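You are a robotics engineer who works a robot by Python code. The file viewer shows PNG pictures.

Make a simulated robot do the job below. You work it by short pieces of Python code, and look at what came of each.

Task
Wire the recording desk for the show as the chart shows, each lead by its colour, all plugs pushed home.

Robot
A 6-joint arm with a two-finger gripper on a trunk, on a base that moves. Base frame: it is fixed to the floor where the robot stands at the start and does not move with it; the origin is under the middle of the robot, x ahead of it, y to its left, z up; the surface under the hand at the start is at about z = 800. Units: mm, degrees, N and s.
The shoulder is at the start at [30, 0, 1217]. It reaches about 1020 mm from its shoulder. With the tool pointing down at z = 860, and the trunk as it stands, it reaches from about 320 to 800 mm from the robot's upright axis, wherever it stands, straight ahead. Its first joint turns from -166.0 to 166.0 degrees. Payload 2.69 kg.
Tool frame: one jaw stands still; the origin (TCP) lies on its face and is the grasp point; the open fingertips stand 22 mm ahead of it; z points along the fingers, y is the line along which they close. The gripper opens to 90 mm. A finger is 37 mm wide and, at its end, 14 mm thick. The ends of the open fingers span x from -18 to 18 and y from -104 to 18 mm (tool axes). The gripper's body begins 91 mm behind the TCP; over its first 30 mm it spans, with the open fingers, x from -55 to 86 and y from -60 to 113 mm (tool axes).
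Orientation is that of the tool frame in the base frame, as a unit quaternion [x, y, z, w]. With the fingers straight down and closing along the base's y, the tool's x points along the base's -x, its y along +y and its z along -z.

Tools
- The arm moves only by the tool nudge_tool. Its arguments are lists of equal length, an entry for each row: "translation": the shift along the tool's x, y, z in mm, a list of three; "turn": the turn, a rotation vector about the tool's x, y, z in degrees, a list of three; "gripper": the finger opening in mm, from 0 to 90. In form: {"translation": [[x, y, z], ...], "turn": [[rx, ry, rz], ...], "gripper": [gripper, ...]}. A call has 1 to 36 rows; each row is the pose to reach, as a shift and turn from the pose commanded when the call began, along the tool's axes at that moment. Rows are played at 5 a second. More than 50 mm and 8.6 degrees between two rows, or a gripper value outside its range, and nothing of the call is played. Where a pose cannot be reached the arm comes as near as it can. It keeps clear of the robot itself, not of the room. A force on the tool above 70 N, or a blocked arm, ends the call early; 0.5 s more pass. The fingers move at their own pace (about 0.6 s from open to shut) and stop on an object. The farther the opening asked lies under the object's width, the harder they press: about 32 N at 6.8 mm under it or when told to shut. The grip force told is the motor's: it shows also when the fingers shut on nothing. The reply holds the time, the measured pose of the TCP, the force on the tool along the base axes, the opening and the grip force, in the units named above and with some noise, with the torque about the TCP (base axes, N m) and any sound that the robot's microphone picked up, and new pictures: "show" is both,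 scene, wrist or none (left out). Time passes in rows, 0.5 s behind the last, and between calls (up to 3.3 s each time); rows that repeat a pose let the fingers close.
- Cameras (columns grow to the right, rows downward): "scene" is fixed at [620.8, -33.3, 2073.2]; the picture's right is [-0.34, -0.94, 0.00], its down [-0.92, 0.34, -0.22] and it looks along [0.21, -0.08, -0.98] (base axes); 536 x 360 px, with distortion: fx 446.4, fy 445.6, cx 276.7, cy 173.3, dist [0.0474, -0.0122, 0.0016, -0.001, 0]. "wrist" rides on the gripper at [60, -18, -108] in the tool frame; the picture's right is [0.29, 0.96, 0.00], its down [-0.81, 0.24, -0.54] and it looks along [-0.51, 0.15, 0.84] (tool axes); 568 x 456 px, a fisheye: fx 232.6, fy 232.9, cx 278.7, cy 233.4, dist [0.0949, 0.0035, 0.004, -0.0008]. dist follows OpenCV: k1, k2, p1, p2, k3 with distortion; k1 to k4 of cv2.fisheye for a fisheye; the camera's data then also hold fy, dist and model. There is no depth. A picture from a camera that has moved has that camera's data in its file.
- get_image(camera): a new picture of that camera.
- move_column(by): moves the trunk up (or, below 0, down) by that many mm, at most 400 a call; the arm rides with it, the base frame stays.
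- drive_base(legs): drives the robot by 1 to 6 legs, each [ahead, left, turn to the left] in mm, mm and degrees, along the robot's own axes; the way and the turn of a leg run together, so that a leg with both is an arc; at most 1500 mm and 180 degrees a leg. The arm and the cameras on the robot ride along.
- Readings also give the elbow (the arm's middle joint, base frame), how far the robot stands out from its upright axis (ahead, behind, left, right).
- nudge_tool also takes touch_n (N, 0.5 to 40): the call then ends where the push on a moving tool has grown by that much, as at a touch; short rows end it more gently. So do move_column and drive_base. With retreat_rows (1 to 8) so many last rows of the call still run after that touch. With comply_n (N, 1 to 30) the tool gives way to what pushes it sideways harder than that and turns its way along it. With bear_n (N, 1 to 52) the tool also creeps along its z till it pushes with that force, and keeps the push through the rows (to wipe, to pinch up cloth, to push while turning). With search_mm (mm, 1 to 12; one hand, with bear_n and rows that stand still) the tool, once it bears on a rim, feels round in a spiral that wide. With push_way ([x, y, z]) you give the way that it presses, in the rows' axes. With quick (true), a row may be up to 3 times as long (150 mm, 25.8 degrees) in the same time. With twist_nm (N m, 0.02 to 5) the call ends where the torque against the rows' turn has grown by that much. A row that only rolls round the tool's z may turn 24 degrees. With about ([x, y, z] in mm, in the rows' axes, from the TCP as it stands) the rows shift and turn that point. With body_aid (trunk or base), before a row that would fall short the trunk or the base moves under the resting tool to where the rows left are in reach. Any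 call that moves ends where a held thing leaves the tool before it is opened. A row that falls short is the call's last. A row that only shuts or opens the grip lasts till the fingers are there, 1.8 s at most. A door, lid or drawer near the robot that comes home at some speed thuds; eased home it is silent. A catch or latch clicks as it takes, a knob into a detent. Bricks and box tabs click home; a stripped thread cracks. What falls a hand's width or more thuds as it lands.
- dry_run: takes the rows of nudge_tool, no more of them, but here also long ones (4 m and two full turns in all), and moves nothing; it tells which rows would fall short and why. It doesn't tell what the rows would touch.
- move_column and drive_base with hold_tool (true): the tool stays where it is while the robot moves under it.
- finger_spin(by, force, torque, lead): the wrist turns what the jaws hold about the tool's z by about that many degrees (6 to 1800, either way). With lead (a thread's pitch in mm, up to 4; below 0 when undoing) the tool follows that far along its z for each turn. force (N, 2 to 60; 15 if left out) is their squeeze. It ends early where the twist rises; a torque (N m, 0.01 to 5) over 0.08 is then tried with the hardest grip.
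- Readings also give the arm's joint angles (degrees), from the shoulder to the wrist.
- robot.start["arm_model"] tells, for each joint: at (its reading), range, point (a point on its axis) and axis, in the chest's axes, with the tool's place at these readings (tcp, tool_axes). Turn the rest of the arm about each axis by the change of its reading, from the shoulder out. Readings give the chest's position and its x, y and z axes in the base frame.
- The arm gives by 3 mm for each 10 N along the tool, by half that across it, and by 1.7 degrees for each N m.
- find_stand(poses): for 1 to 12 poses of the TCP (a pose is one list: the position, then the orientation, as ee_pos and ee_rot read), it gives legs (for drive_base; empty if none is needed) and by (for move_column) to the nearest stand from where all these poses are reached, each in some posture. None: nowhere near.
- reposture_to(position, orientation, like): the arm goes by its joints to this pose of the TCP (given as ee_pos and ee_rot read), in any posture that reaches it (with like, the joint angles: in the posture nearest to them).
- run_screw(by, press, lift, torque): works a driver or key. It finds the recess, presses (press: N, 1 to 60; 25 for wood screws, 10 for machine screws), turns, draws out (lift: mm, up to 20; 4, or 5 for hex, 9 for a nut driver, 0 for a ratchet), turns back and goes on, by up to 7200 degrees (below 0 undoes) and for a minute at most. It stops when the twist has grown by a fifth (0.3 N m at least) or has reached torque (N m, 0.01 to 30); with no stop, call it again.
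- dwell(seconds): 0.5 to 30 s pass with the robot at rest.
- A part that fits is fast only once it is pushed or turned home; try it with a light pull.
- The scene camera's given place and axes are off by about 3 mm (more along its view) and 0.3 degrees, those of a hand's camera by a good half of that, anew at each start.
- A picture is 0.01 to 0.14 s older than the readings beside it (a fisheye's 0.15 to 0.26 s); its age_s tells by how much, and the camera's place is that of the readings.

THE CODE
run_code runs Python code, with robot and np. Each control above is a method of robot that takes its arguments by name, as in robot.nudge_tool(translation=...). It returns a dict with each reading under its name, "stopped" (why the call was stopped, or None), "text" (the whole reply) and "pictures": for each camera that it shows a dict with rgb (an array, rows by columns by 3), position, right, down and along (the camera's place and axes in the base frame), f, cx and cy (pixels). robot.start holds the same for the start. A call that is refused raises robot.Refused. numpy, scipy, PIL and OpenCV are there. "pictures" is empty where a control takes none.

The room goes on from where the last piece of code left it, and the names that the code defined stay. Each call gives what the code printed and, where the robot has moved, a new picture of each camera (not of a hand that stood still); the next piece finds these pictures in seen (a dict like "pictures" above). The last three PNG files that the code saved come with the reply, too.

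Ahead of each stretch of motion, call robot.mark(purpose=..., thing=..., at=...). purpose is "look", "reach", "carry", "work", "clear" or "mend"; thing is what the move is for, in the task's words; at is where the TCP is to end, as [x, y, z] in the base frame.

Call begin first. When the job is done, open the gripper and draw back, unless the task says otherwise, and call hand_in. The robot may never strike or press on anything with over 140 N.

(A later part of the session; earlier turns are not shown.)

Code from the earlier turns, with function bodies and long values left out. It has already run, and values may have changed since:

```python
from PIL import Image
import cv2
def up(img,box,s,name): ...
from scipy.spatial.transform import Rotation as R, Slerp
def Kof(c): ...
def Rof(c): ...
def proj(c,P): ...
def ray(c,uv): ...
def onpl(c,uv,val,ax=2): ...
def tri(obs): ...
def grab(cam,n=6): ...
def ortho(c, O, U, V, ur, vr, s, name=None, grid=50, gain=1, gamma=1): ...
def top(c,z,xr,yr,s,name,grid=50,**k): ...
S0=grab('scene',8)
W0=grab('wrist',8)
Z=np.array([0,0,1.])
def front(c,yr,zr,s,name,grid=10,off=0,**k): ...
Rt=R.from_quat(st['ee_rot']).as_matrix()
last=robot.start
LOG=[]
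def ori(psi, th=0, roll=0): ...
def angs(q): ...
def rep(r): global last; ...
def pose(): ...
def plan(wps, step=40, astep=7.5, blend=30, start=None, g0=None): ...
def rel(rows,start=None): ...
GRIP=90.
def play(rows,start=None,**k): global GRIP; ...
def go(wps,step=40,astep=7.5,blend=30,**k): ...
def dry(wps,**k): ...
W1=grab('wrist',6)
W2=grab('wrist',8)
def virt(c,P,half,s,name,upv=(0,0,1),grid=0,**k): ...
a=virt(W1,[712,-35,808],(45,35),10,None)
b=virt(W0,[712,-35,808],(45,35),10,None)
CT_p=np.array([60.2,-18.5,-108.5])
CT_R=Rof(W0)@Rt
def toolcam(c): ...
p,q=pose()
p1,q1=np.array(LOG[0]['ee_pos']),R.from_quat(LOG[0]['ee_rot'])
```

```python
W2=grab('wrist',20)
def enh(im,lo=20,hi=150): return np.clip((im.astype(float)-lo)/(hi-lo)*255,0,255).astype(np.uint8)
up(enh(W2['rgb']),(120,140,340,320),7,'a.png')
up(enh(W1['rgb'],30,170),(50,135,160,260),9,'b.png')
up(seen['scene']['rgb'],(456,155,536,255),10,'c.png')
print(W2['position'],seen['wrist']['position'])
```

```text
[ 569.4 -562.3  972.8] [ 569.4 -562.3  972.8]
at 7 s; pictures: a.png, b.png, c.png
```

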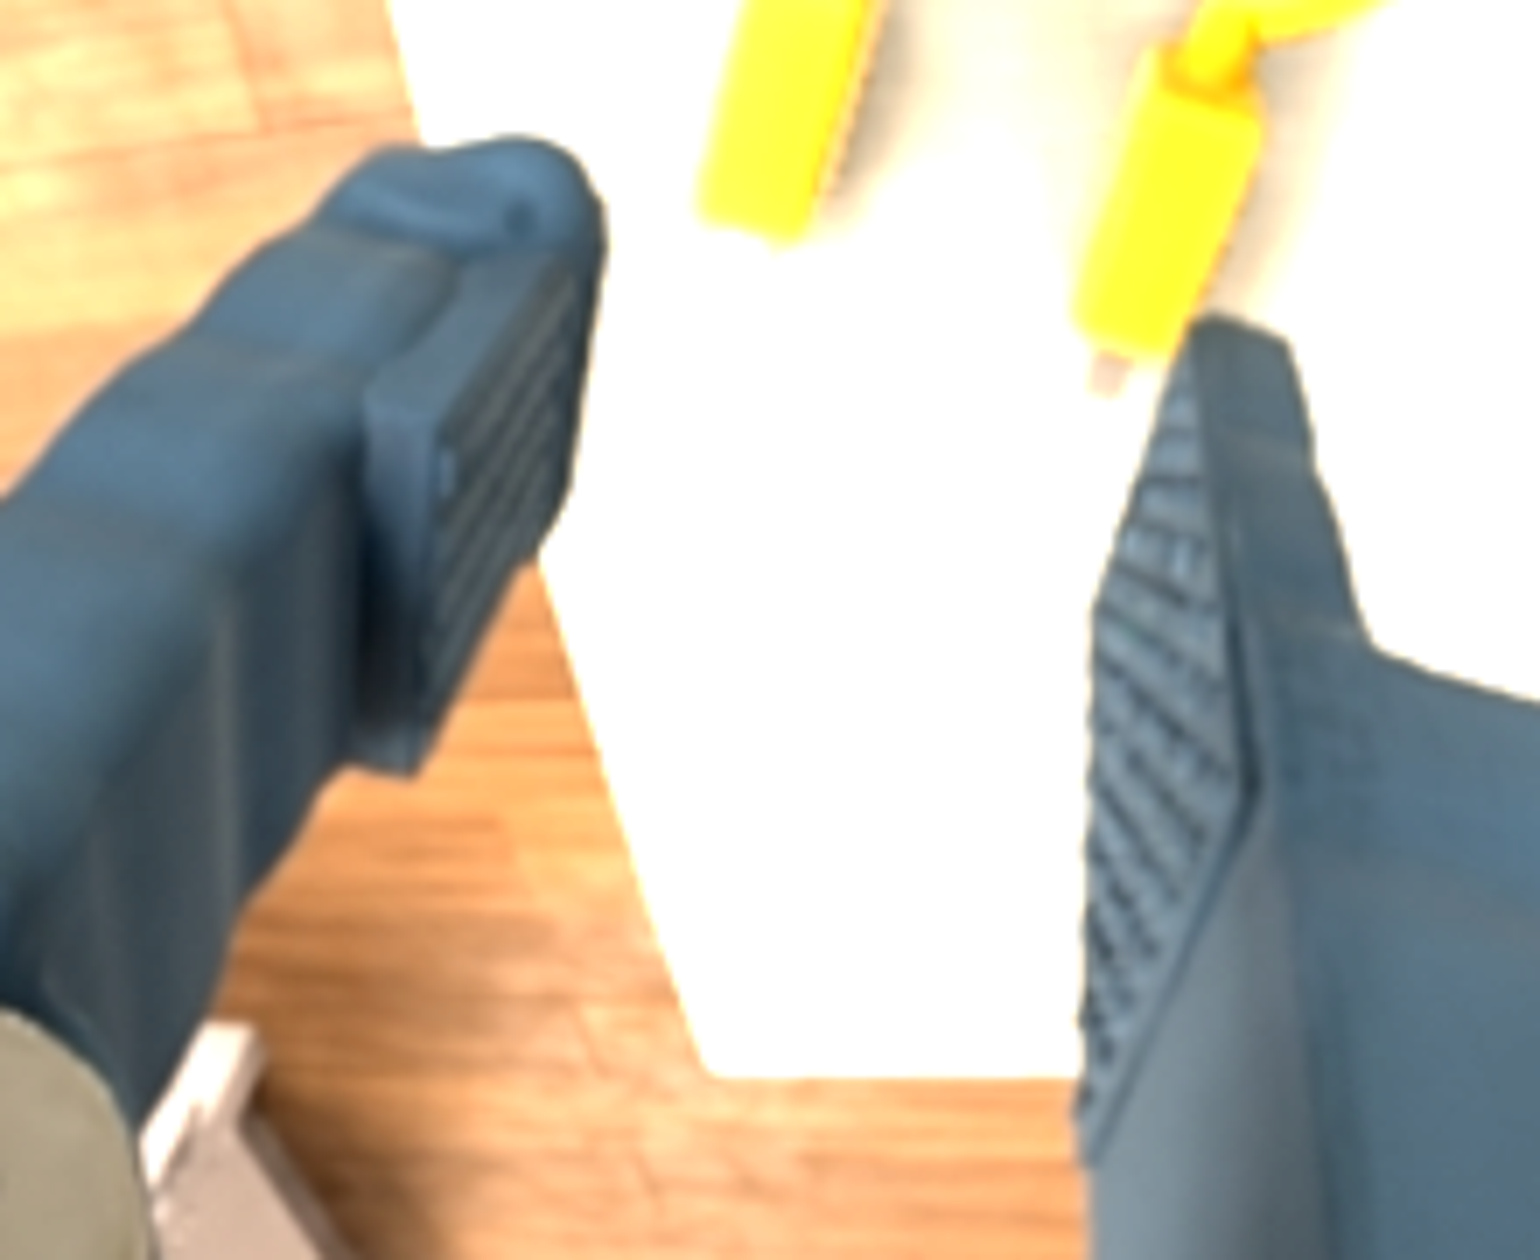

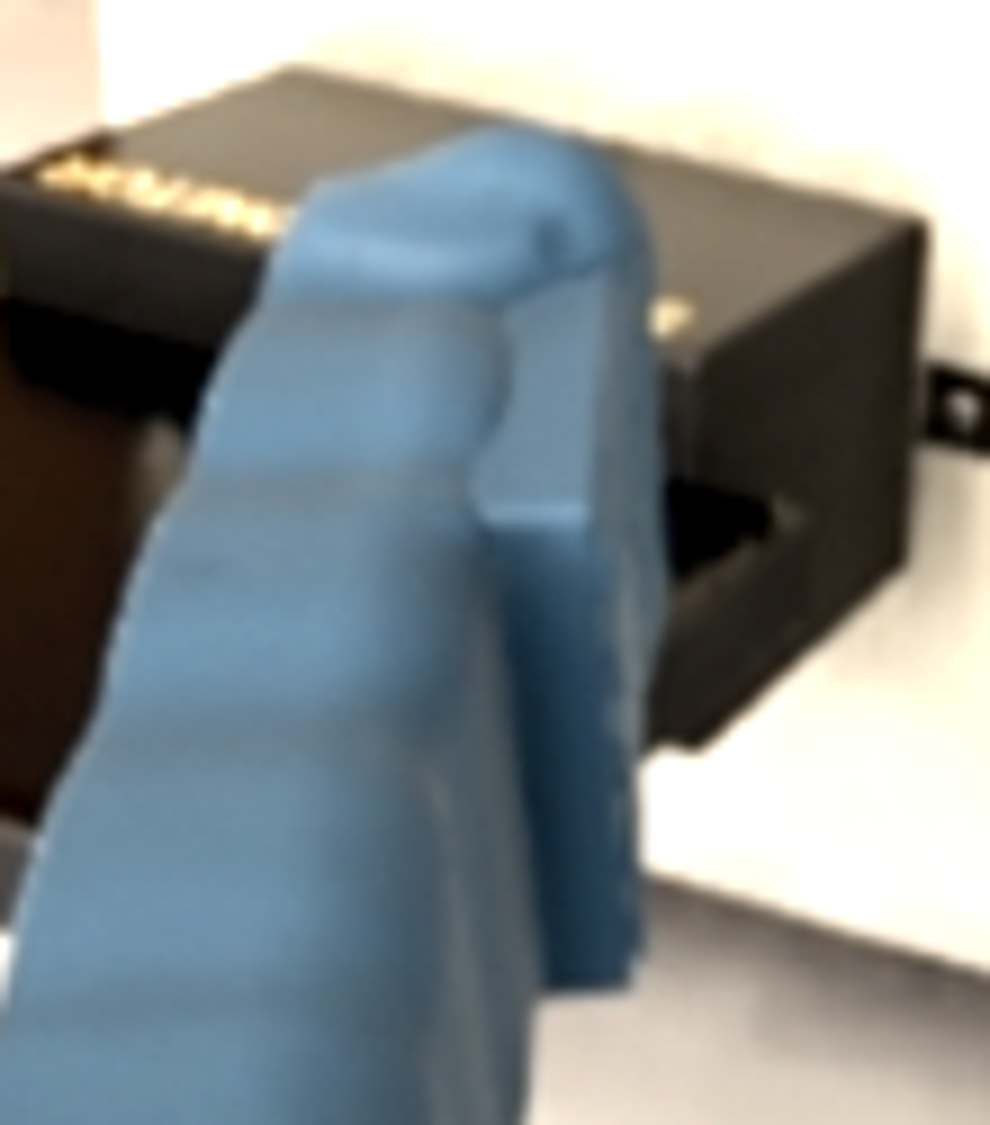

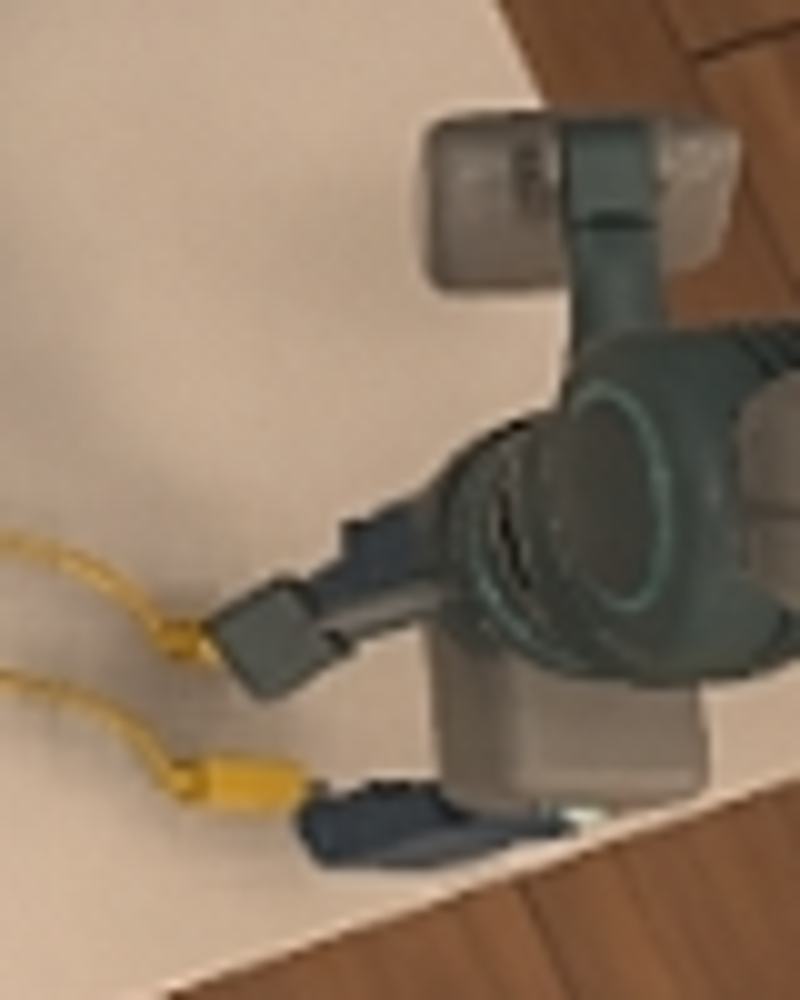

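```python
def hd(psi):
    a=np.radians(psi); return np.array([np.cos(a),np.sin(a),0]),np.array([-np.sin(a),np.cos(a),0])
def plugview(c,P,psi,name=None,half=(35,40),s=12,grid=5,**k):
    d,l=hd(psi); return ortho(c,P,-l,-d,(-half[0],half[0]),(-half[1],half[1]),s,name,grid,**k)
def colmask(im,col):
    r,g,b=[im[...,i].astype(float) for i in range(3)]; s=r+g+b+1
    return {'g':(g-np.maximum(r,b))/s>0.06,'b':(b-r)/s>0.08,'r':(r-g)/s>0.18,'y':(g-b)/s>0.19}[col]
def blob(c,P,col,half=25,s=4,er=7):
    im=ortho(c,P,[1,0,0],[0,1,0],(-half,half),(-half,half),s)
    m=colmask(im,col).astype(np.uint8); k=cv2.getStructuringElement(cv2.MORPH_ELLIPSE,(er*s+1,er*s+1))
    m=cv2.morphologyEx(m,cv2.MORPH_OPEN,k); n,lab,stt,cen=cv2.connectedComponentsWithStats(m)
    i=1+np.argmin(np.linalg.norm(cen[1:]-half*s,axis=1)); Q=np.array(P,float)+np.r_[cen[i]/s-half,0]
    return Q,proj(c,Q)[0]
for nm,P,col,cs in [('g1',[808,-577,806],'g',[W0,W1,W2]),('g2',[780,-603,806],'g',[W0,W1]),('b1',[726,-44,810],'b',[W0,W1]),('b2',[688,-28,810],'b',[W0,W1])]:
    o=[(c,blob(c,P,col)[1]) for c in cs]; print(nm,tri(o),'scene',blob(S0,P,col)[0])
plugview(W2,[548,-616,820],-111.6,'a.png',half=(40,35),s=14)
plugview(W2,[548,-616,800],-111.6,'b.png',half=(40,35),s=14)
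```

```text
g1 (array([ 806.53993782, -580.33041083,  802.48671299]), [array([-0.1,  0.1]), array([-0.9,  0.2]), array([-1.1, -2.3])]) scene [ 807.58047566 -574.8873986   806.        ]
g2 (array([ 776.7868641 , -603.428917  ,  804.46716387]), [array([0. , 0.1]), array([-0. , -0.1])]) scene [ 779.28337709 -601.52986124  806.        ]
b1 (array([722.79740362, -44.59055532, 811.21279149]), [array([0. , 0.1]), array([-0. , -0.1])]) scene [727.56108364 -45.16007417 810.        ]
b2 (array([685.97121755, -29.51233482, 811.22410811]), [array([0. , 0.1]), array([-0. , -0.1])]) scene [690.43183793 -30.38192483 810.        ]
at 7 s; pictures: a.png, b.png
```

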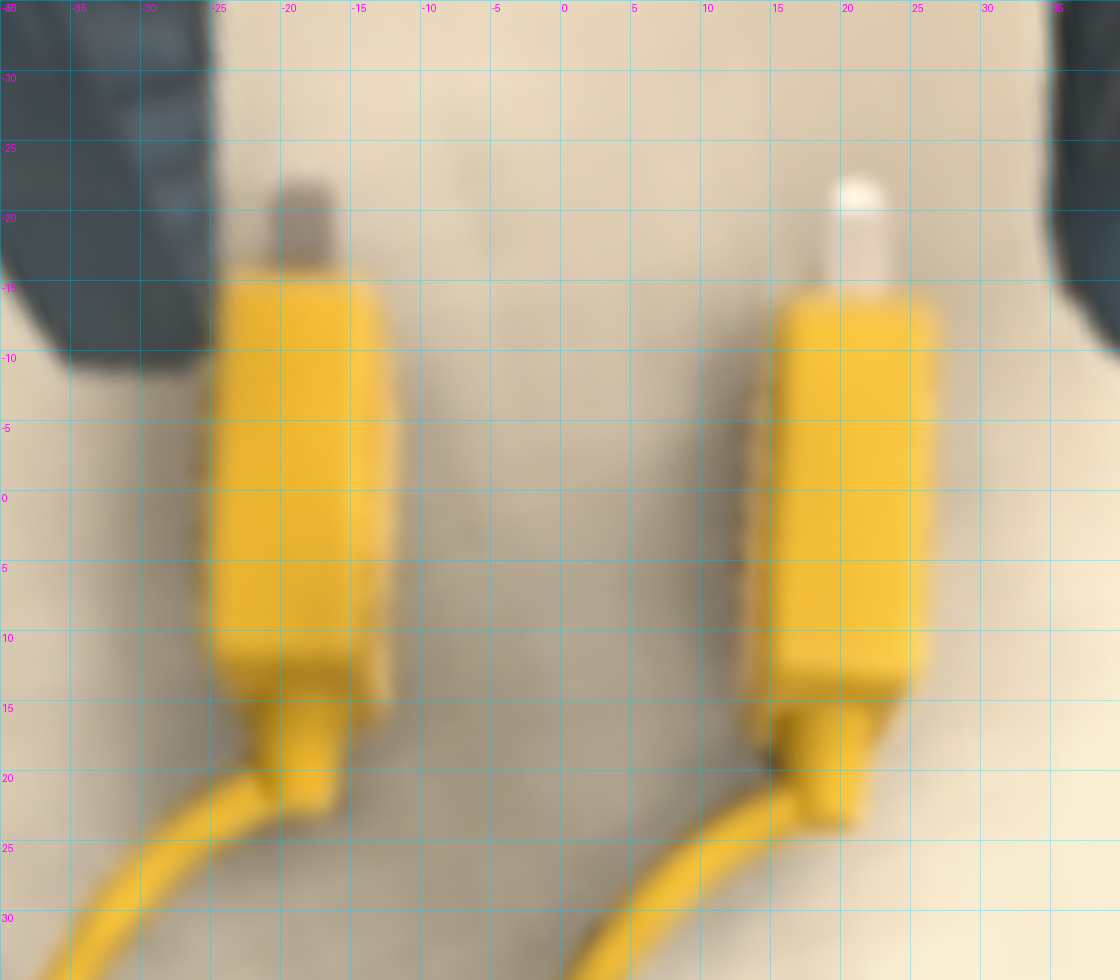

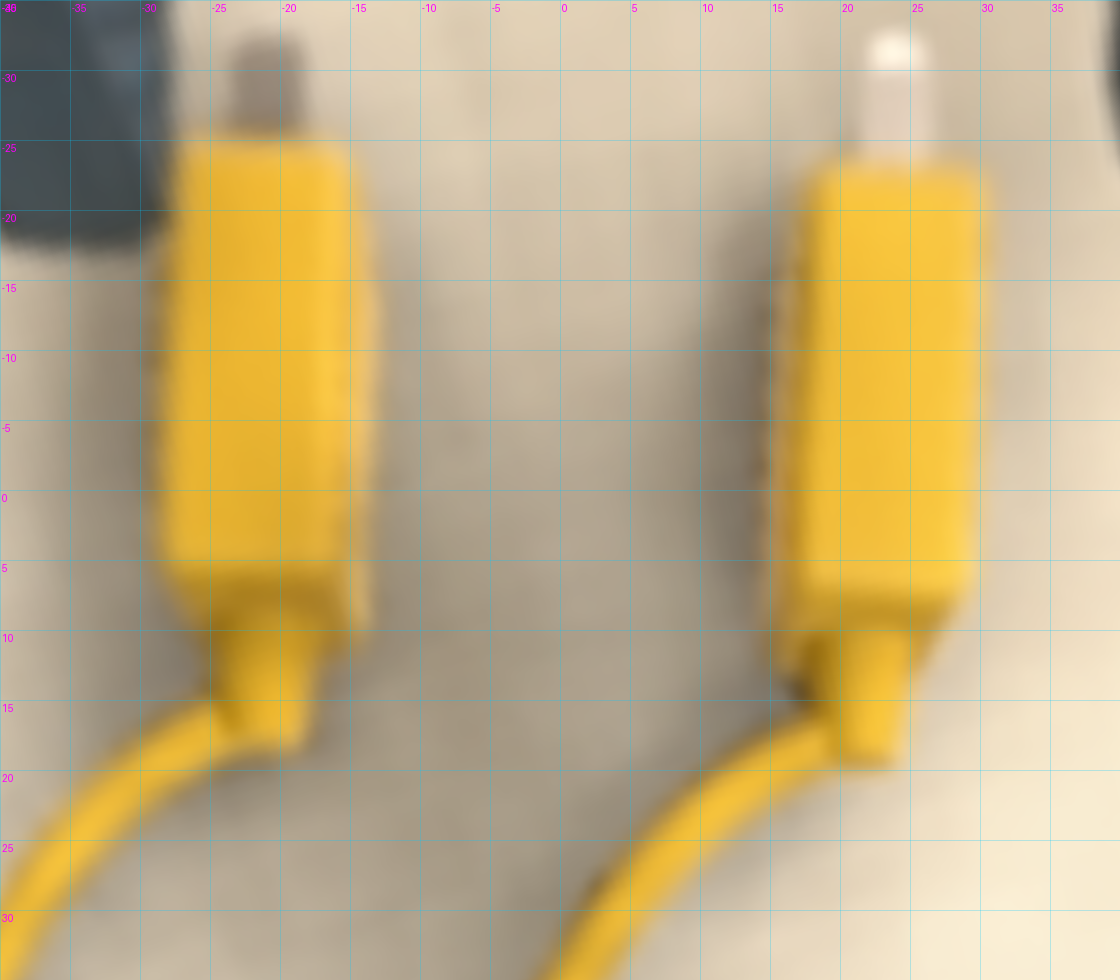

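```python
CT_p=np.array([60.1,-18.3,-108.4])
def campose(c):
    U,_,Vt=np.linalg.svd(Rof(c).T@CT_R); q=R.from_matrix(U@Vt)
    return c['position']-q.apply(CT_p),q
def pose():
    c=robot.get_image(camera='wrist')['pictures']['wrist']; return campose(c)
print(pose()[0],angs(pose()[1]))
def topple_rows(C,psi,th=2,g=36,back=9.3,zt=835.5):
    d,l=hd(psi); q=ori(psi,th); B=np.array([C[0],C[1],0])-d*back
    rows=[]
    for u,dz in [(7,0),(4.5,0.5),(2,1.8),(-0.5,2.7),(-3,3.2),(-5.5,3.4),(-7,3.4)]:
        rows.append((B+l*u+Z*(zt+dz),q,g))
    return B+l*10+Z*zt,q,rows
YB=np.array([528.4,-608.5,0]); YA=np.array([565.3,-624.8,0])
p,q,rows=topple_rows(YB,-113.9)
robot.mark(purpose='work',thing='yellow lead, first plug: lay it flat',at=np.round(rows[-1][0]).tolist())
r=play(plan([(p+Z*17,q,36),(p,q,36)],step=18,blend=6)+rows,show='wrist')
print(rows[-1][0],campose(r['pictures']['wrist'])[0],pose()[0])
W3=grab('wrist',8)
plugview(W3,[528,-608,811],-113.9,'a.png',half=(55,35),s=13)
```

```text
[ 561.30800868 -633.44157937  869.98533489] [-111.48    4.91    0.13]
t 10.0 pos [524.5, -596.9, 838.8] psi/th/roll [-114.09    2.07   -0.39] F [-0.1, -0.4, 0.4] T [0.01, -0.03, 0.02] open 36.0 gf 0.1 stop None
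   | joints allow a turn about the tool's z of: [80.0, -280.0]
[ 525.76803907 -597.16144711  838.9       ] [ 525.08324939 -597.63139779  839.27667279] [ 525.08324939 -597.63139779  839.27667279]
at 10 s; pictures: scene, wrist, a.png
```

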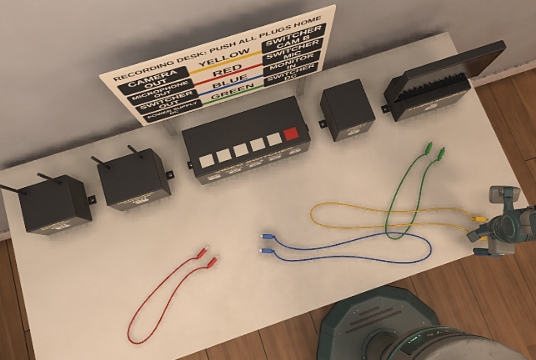

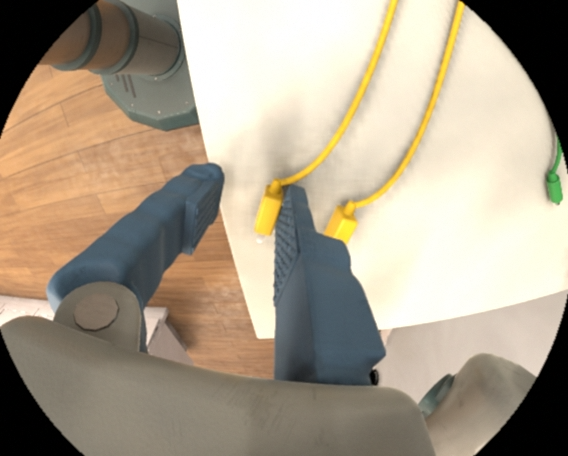

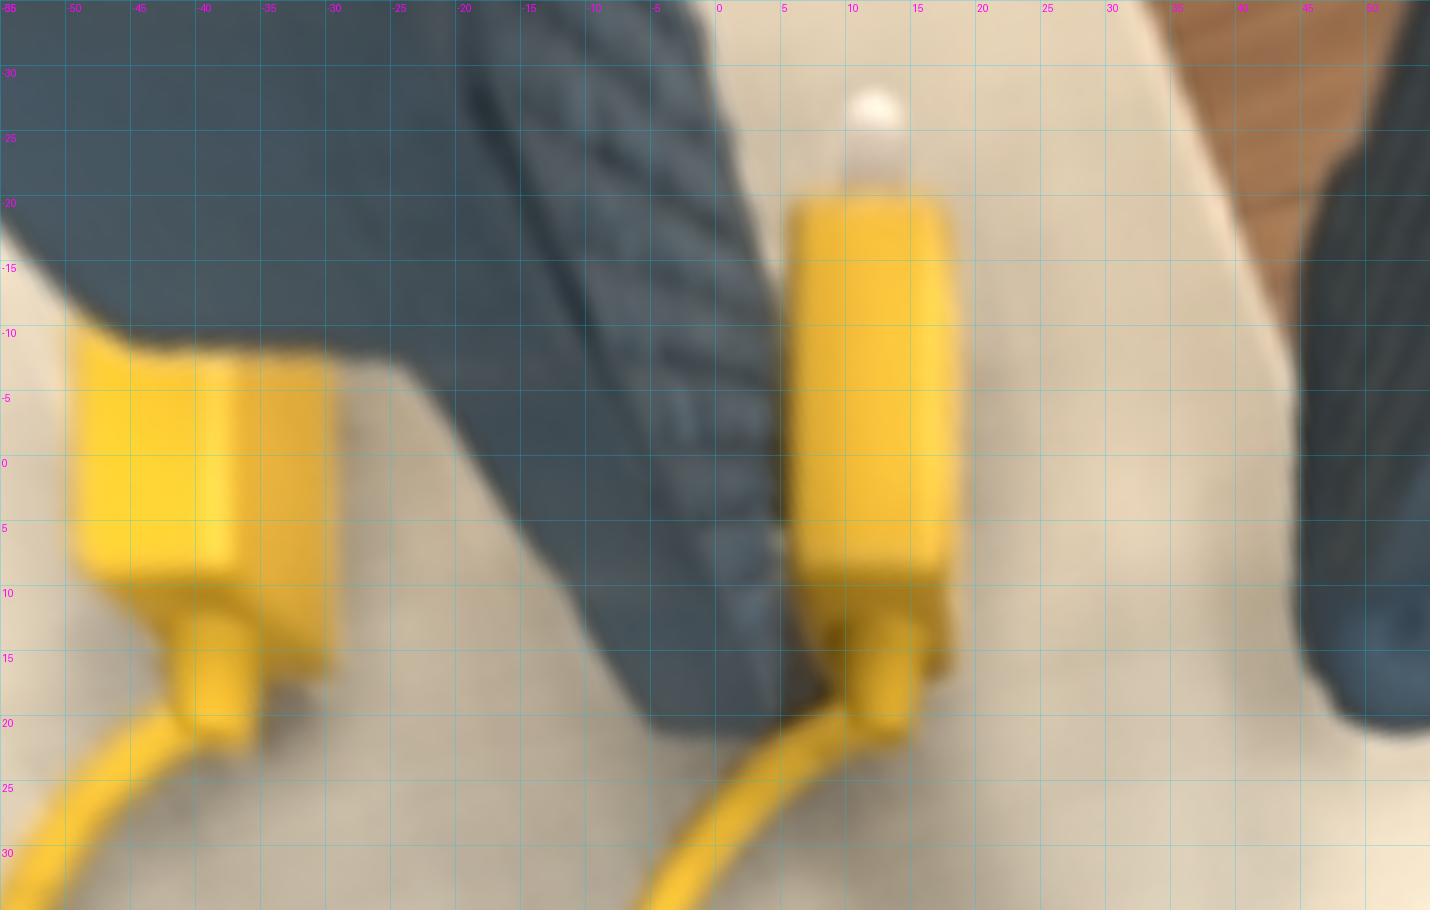

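```python
d,l=hd(-113.9); q=ori(-113.9,2)
YB=np.array([528,-608,0.])-l*12.6+d*0.3
B=YB-d*7
robot.mark(purpose='mend',thing='yellow lead, first plug: tip it flat by its top edge',at=np.round(B+l*27+Z*836).tolist())
rows=[(B+l*7+Z*843,q,36),(B+l*5+Z*846,q,36),(B+l*1.5+Z*845,q,36)]+[(B+l*1.5+Z*z,q,36) for z in np.arange(844,836.5,-0.8)]
r=play(rows,touch_n=2)
print(pose()[0],(pose()[0]-YB)@l)
W4=grab('wrist',4)
plugview(W4,YB+Z*820,-113.9,'a.png',half=(55,35),s=10)
```

```text
t 12.0 pos [521.2, -597.0, 842.3] psi/th/roll [-1.1408e+02  1.9700e+00  9.0000e-02] F [-0.2, -0.3, 0.4] T [0.0, 0.0, 0.01] open 36.0 gf 0.0 stop stopped in row 7: the force on the tool changed by as much as was asked; the commanded pose now lies on the row's line, as far along as the tool got
   | joints allow a turn about the tool's z of: [80.0, -280.0]
   | stopped in row 7: the force on the tool changed by as much as was asked; the commanded pose now lies on the row's line, as far along as the tool got
[ 522.08600479 -596.16873372  843.19100714] 2.3997684910339507
at 12 s; pictures: scene, wrist, a.png
```

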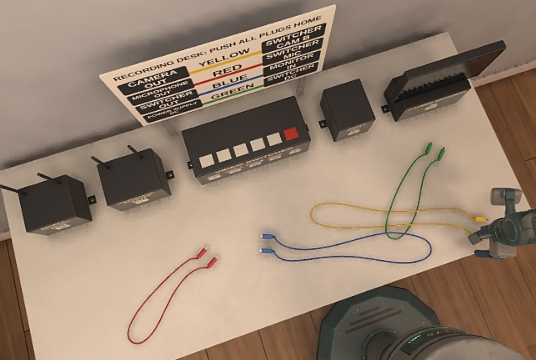

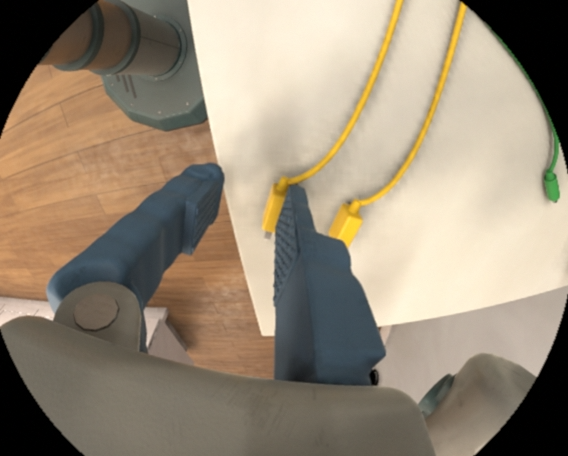

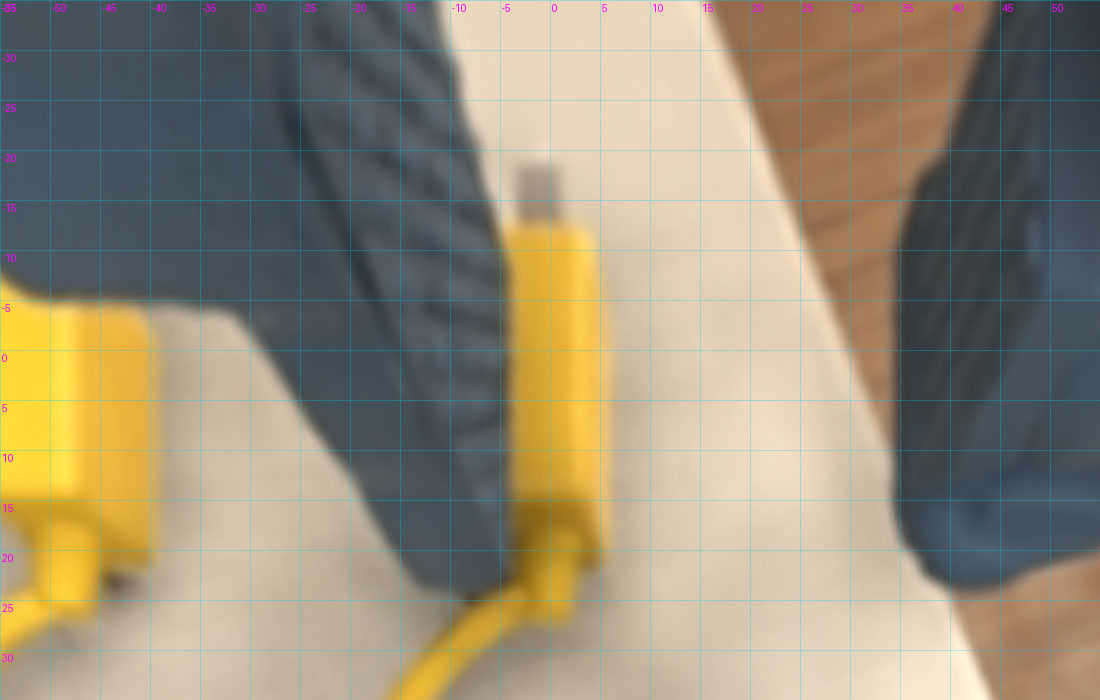

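```python
ARC=[(0,1.3),(3.5,1.4),(6.9,2.0),(10.2,3.2),(13.2,4.9),(16,7),(20,8),(24,8)]
r=rep(robot.nudge_tool(translation=[[0,a,b] for a,b in ARC],turn=[[0,0,0]]*8,gripper=[36]*8))
W5=grab('wrist',8); print(pose()[0])
plugview(W5,YB+l*14+Z*811,-113.9,'a.png',half=(45,35),s=14)
```

```text
t 14.0 pos [542.1, -605.9, 835.7] psi/th/roll [-1.1408e+02  2.0700e+00  3.0000e-02] F [-0.6, 0.6, 0.1] T [0.02, 0.01, 0.05] open 36.0 gf 0.1 stop None
   | joints allow a turn about the tool's z of: [80.0, -270.0]
[ 543.3853155  -606.85001023  834.57938121]
at 14 s; pictures: scene, wrist, a.png
```

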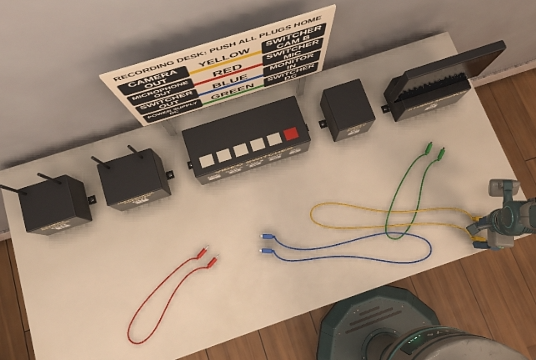

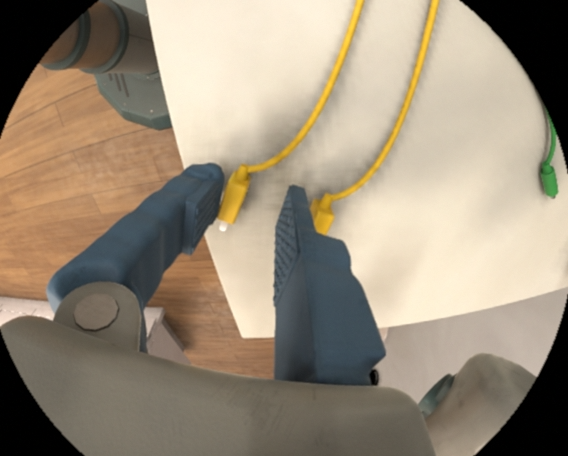

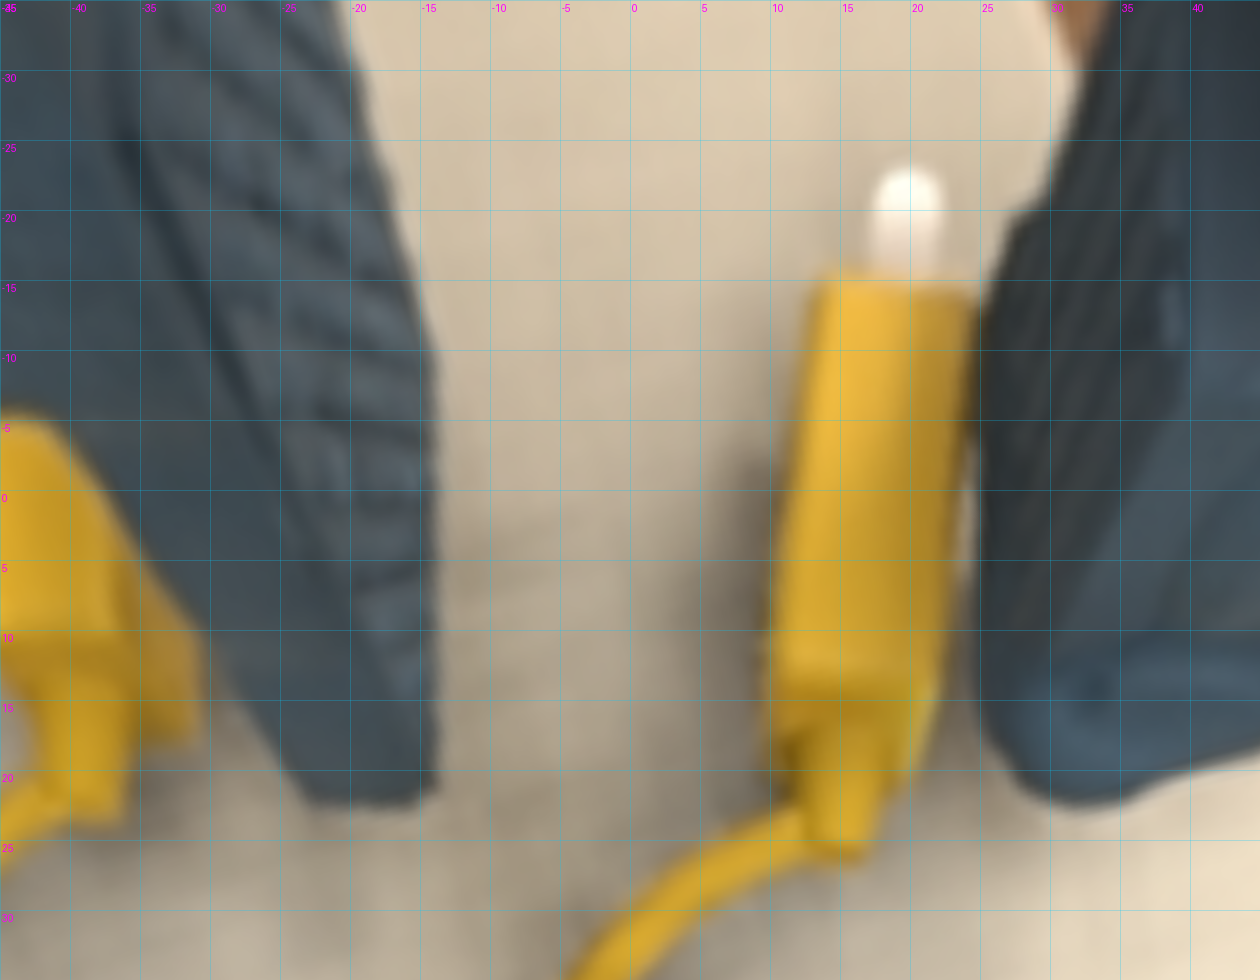

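```python
def meas(r):
    c=robot.get_image(camera='wrist')['pictures']['wrist']; p,q=campose(c)
    return (p+np.array(r['ee_pos']))/2, R.concatenate([q,R.from_quat(r['ee_rot'])]).mean()
CMD=meas(last)
def pose(): return CMD
def play(rows,start=None,w=0.4,**k):
    global GRIP,CMD
    r=robot.nudge_tool(**rel(rows,start),**k); GRIP=rows[-1][2]; rep(r); m=meas(r)
    if r['stopped'] or 'bear_n' in k or 'comply_n' in k: CMD=m
    else:
        if np.linalg.norm(rows[-1][0]-CMD[0])>150: w=0.75
        if np.linalg.norm(r['wrist_force'])>3: w=0
        CMD=((1-w)*rows[-1][0]+w*m[0],R.concatenate([rows[-1][1],m[1]]).mean([1-w,w]))
    print('   aim',np.round(rows[-1][0],1),'meas',np.round(m[0],1),angs(m[1]))
    return r
def wgrab(n=6):
    c=grab('wrist',n); p,q=CMD
    c['position']=p+q.apply(CT_p); c['right'],c['down'],c['along']=CT_R@q.as_matrix().T; c['tcp']=CMD
    return c
YB=YB-2.8*l-4.3*d
d,l=hd(-119.5); q=ori(-119.5,0); B=YB-d*4
p0=CMD[0]
rows=[(p0-l*5+Z*6,ori(-116,1),36),(B+l*9+Z*845.5,ori(-118.5,0),36),(B+l*1+Z*845.5,q,36),(B-l*1+Z*843.5,q,36),(B-l*1+Z*841.2,q,36),(B-l*1+Z*840.8,q,36)]
rows+=[(B+l*(a-1)+Z*(840.8-b),q,36) for a,b in [(3.5,-0.4),(7,-0.2),(10.5,0.7),(13.5,2.1)]]
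r=play(rows)
W6=wgrab()
plugview(W6,YB+Z*815,-119.5,'a.png',half=(45,35),s=12)
```

```text
t 16.5 pos [527.4, -601.5, 837.8] psi/th/roll [-119.49   -0.47   -0.12] F [0.8, -0.1, 0.6] T [0.0, -0.02, 0.02] open 36.0 gf 0.0 stop None
   | joints allow a turn about the tool's z of: [100.0, -250.0]
   aim [ 528.4 -600.8  838.7] meas [ 528.  -600.8  838.3] [-1.1945e+02 -4.0000e-01 -5.0000e-02]
at 17 s; pictures: scene, wrist, a.png
```

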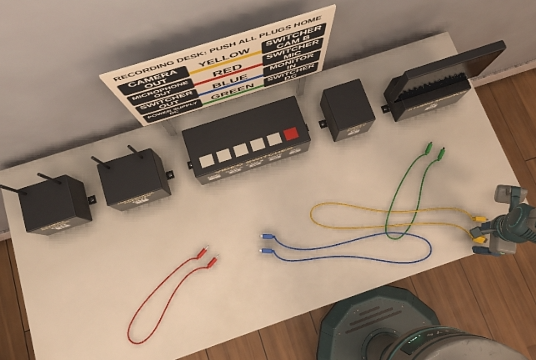

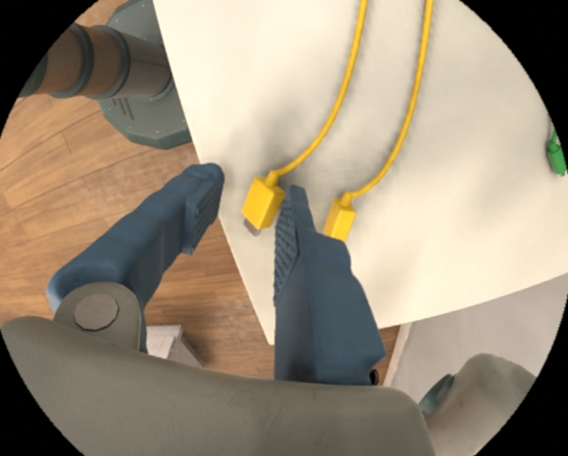

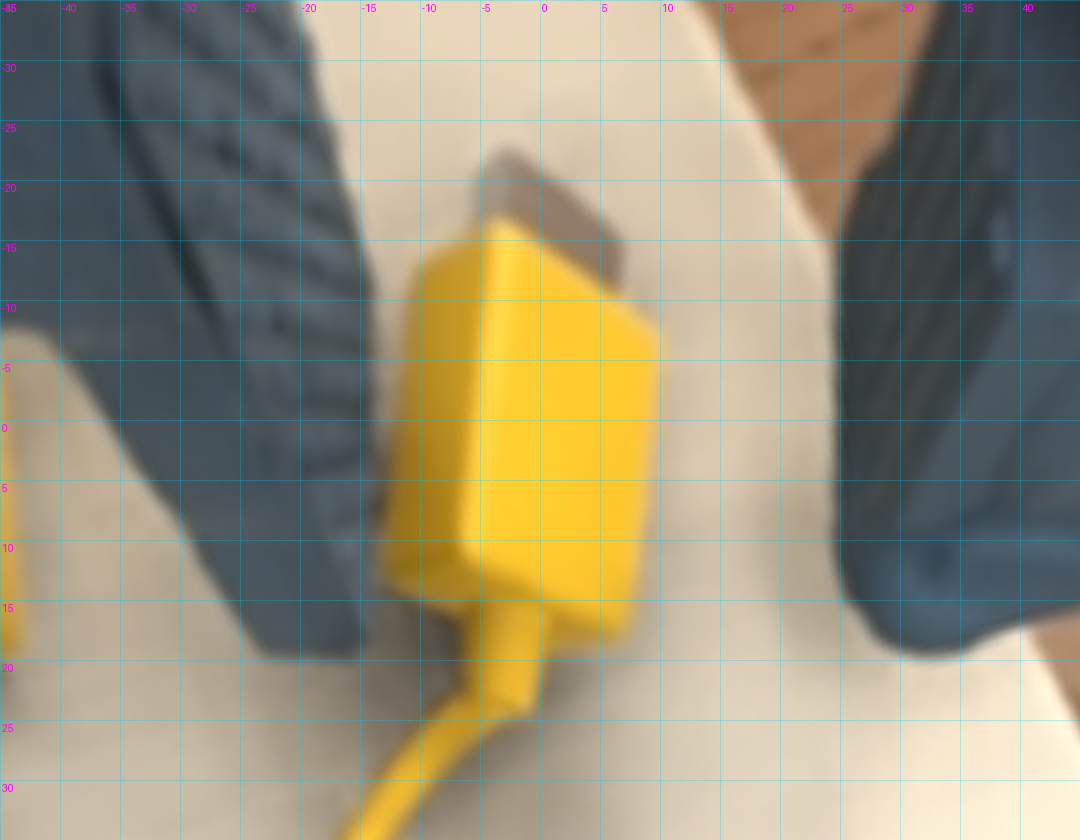

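```python
r=play([(B+l*16+Z*838,ori(-121,0),36),(B+l*20+Z*837,ori(-123,1),36),(B+l*21+Z*836,ori(-123,1),36)])
W7=wgrab()
plugview(W7,YB+Z*811,-123,'a.png',half=(45,35),s=12)
```

```text
t 17.6 pos [534.7, -606.1, 836.3] psi/th/roll [-1.2313e+02  8.7000e-01 -8.0000e-02] F [0.0, -0.5, -1.0] T [-0.01, -0.03, -0.03] open 36.0 gf 0.0 stop None
   | joints allow a turn about the tool's z of: [80.0, -270.0]
   aim [ 535.8 -605.   836. ] meas [ 535.5 -605.5  836.3] [-1.2307e+02  8.5000e-01 -4.0000e-02]
at 18 s; pictures: scene, wrist, a.png
```

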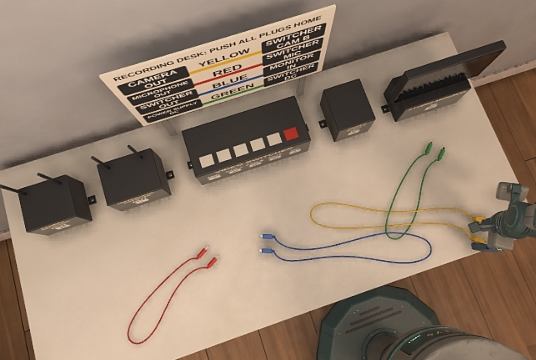

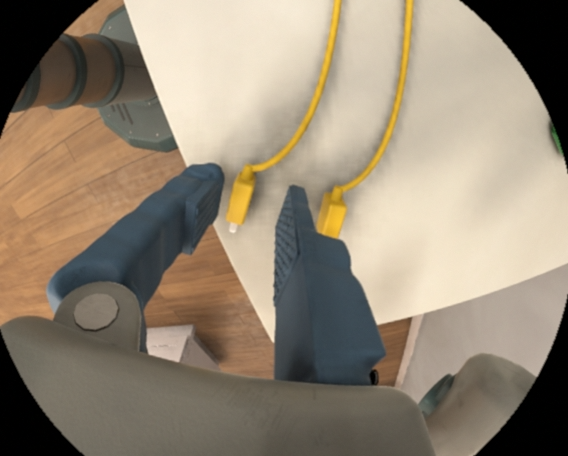

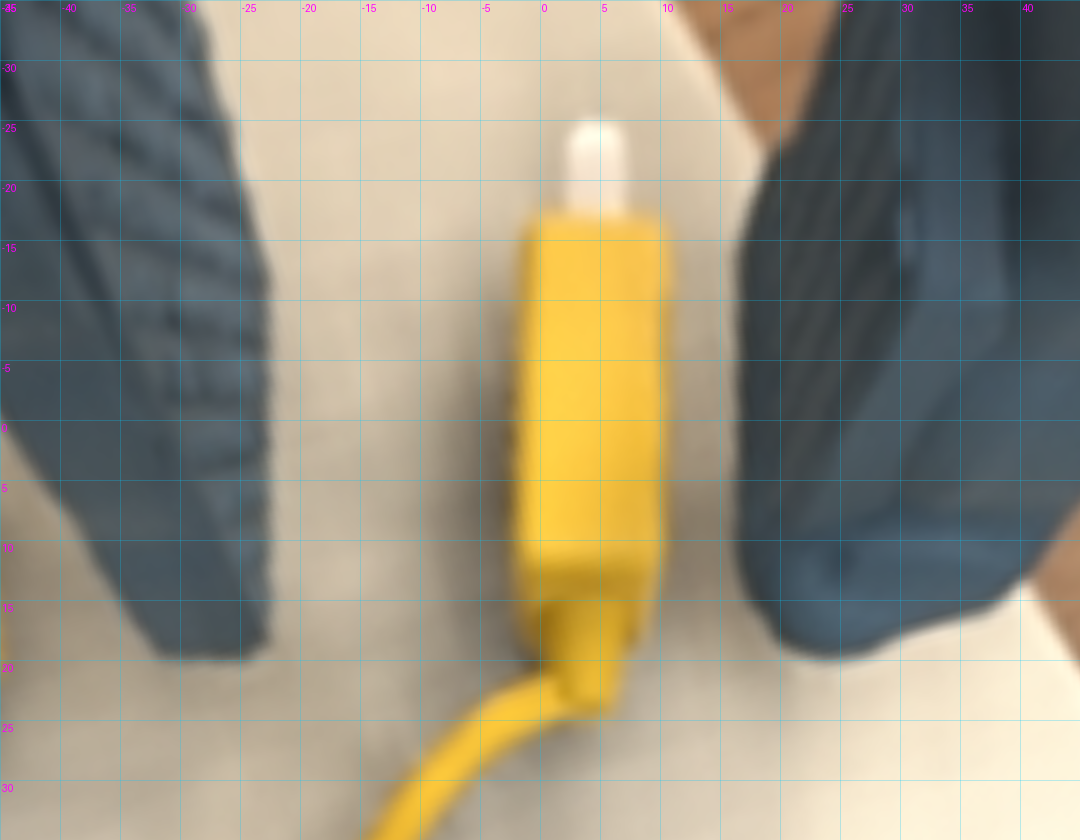

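```python
ims=[top(c,802,(490,680),(-660,-400),3.2,None) for c in (W2,W3,W6,W7)]
Image.fromarray(np.vstack([np.hstack(ims[:2]),np.hstack(ims[2:])])).save('a.png')
ms=[colmask(top(c,802,(490,680),(-660,-400),6,None),'y') for c in (W2,W6,W7)]
Image.fromarray((np.dstack(ms)*255).astype(np.uint8)).save('b.png')
ims=[plugview(c,YB+Z*810-d*15+l*10,-120,None,half=(30,45),s=10) for c in (W5,W6,W7)]
Image.fromarray(np.hstack(ims)).save('c.png')
```

```text
at 18 s; pictures: a.png, b.png, c.png
```

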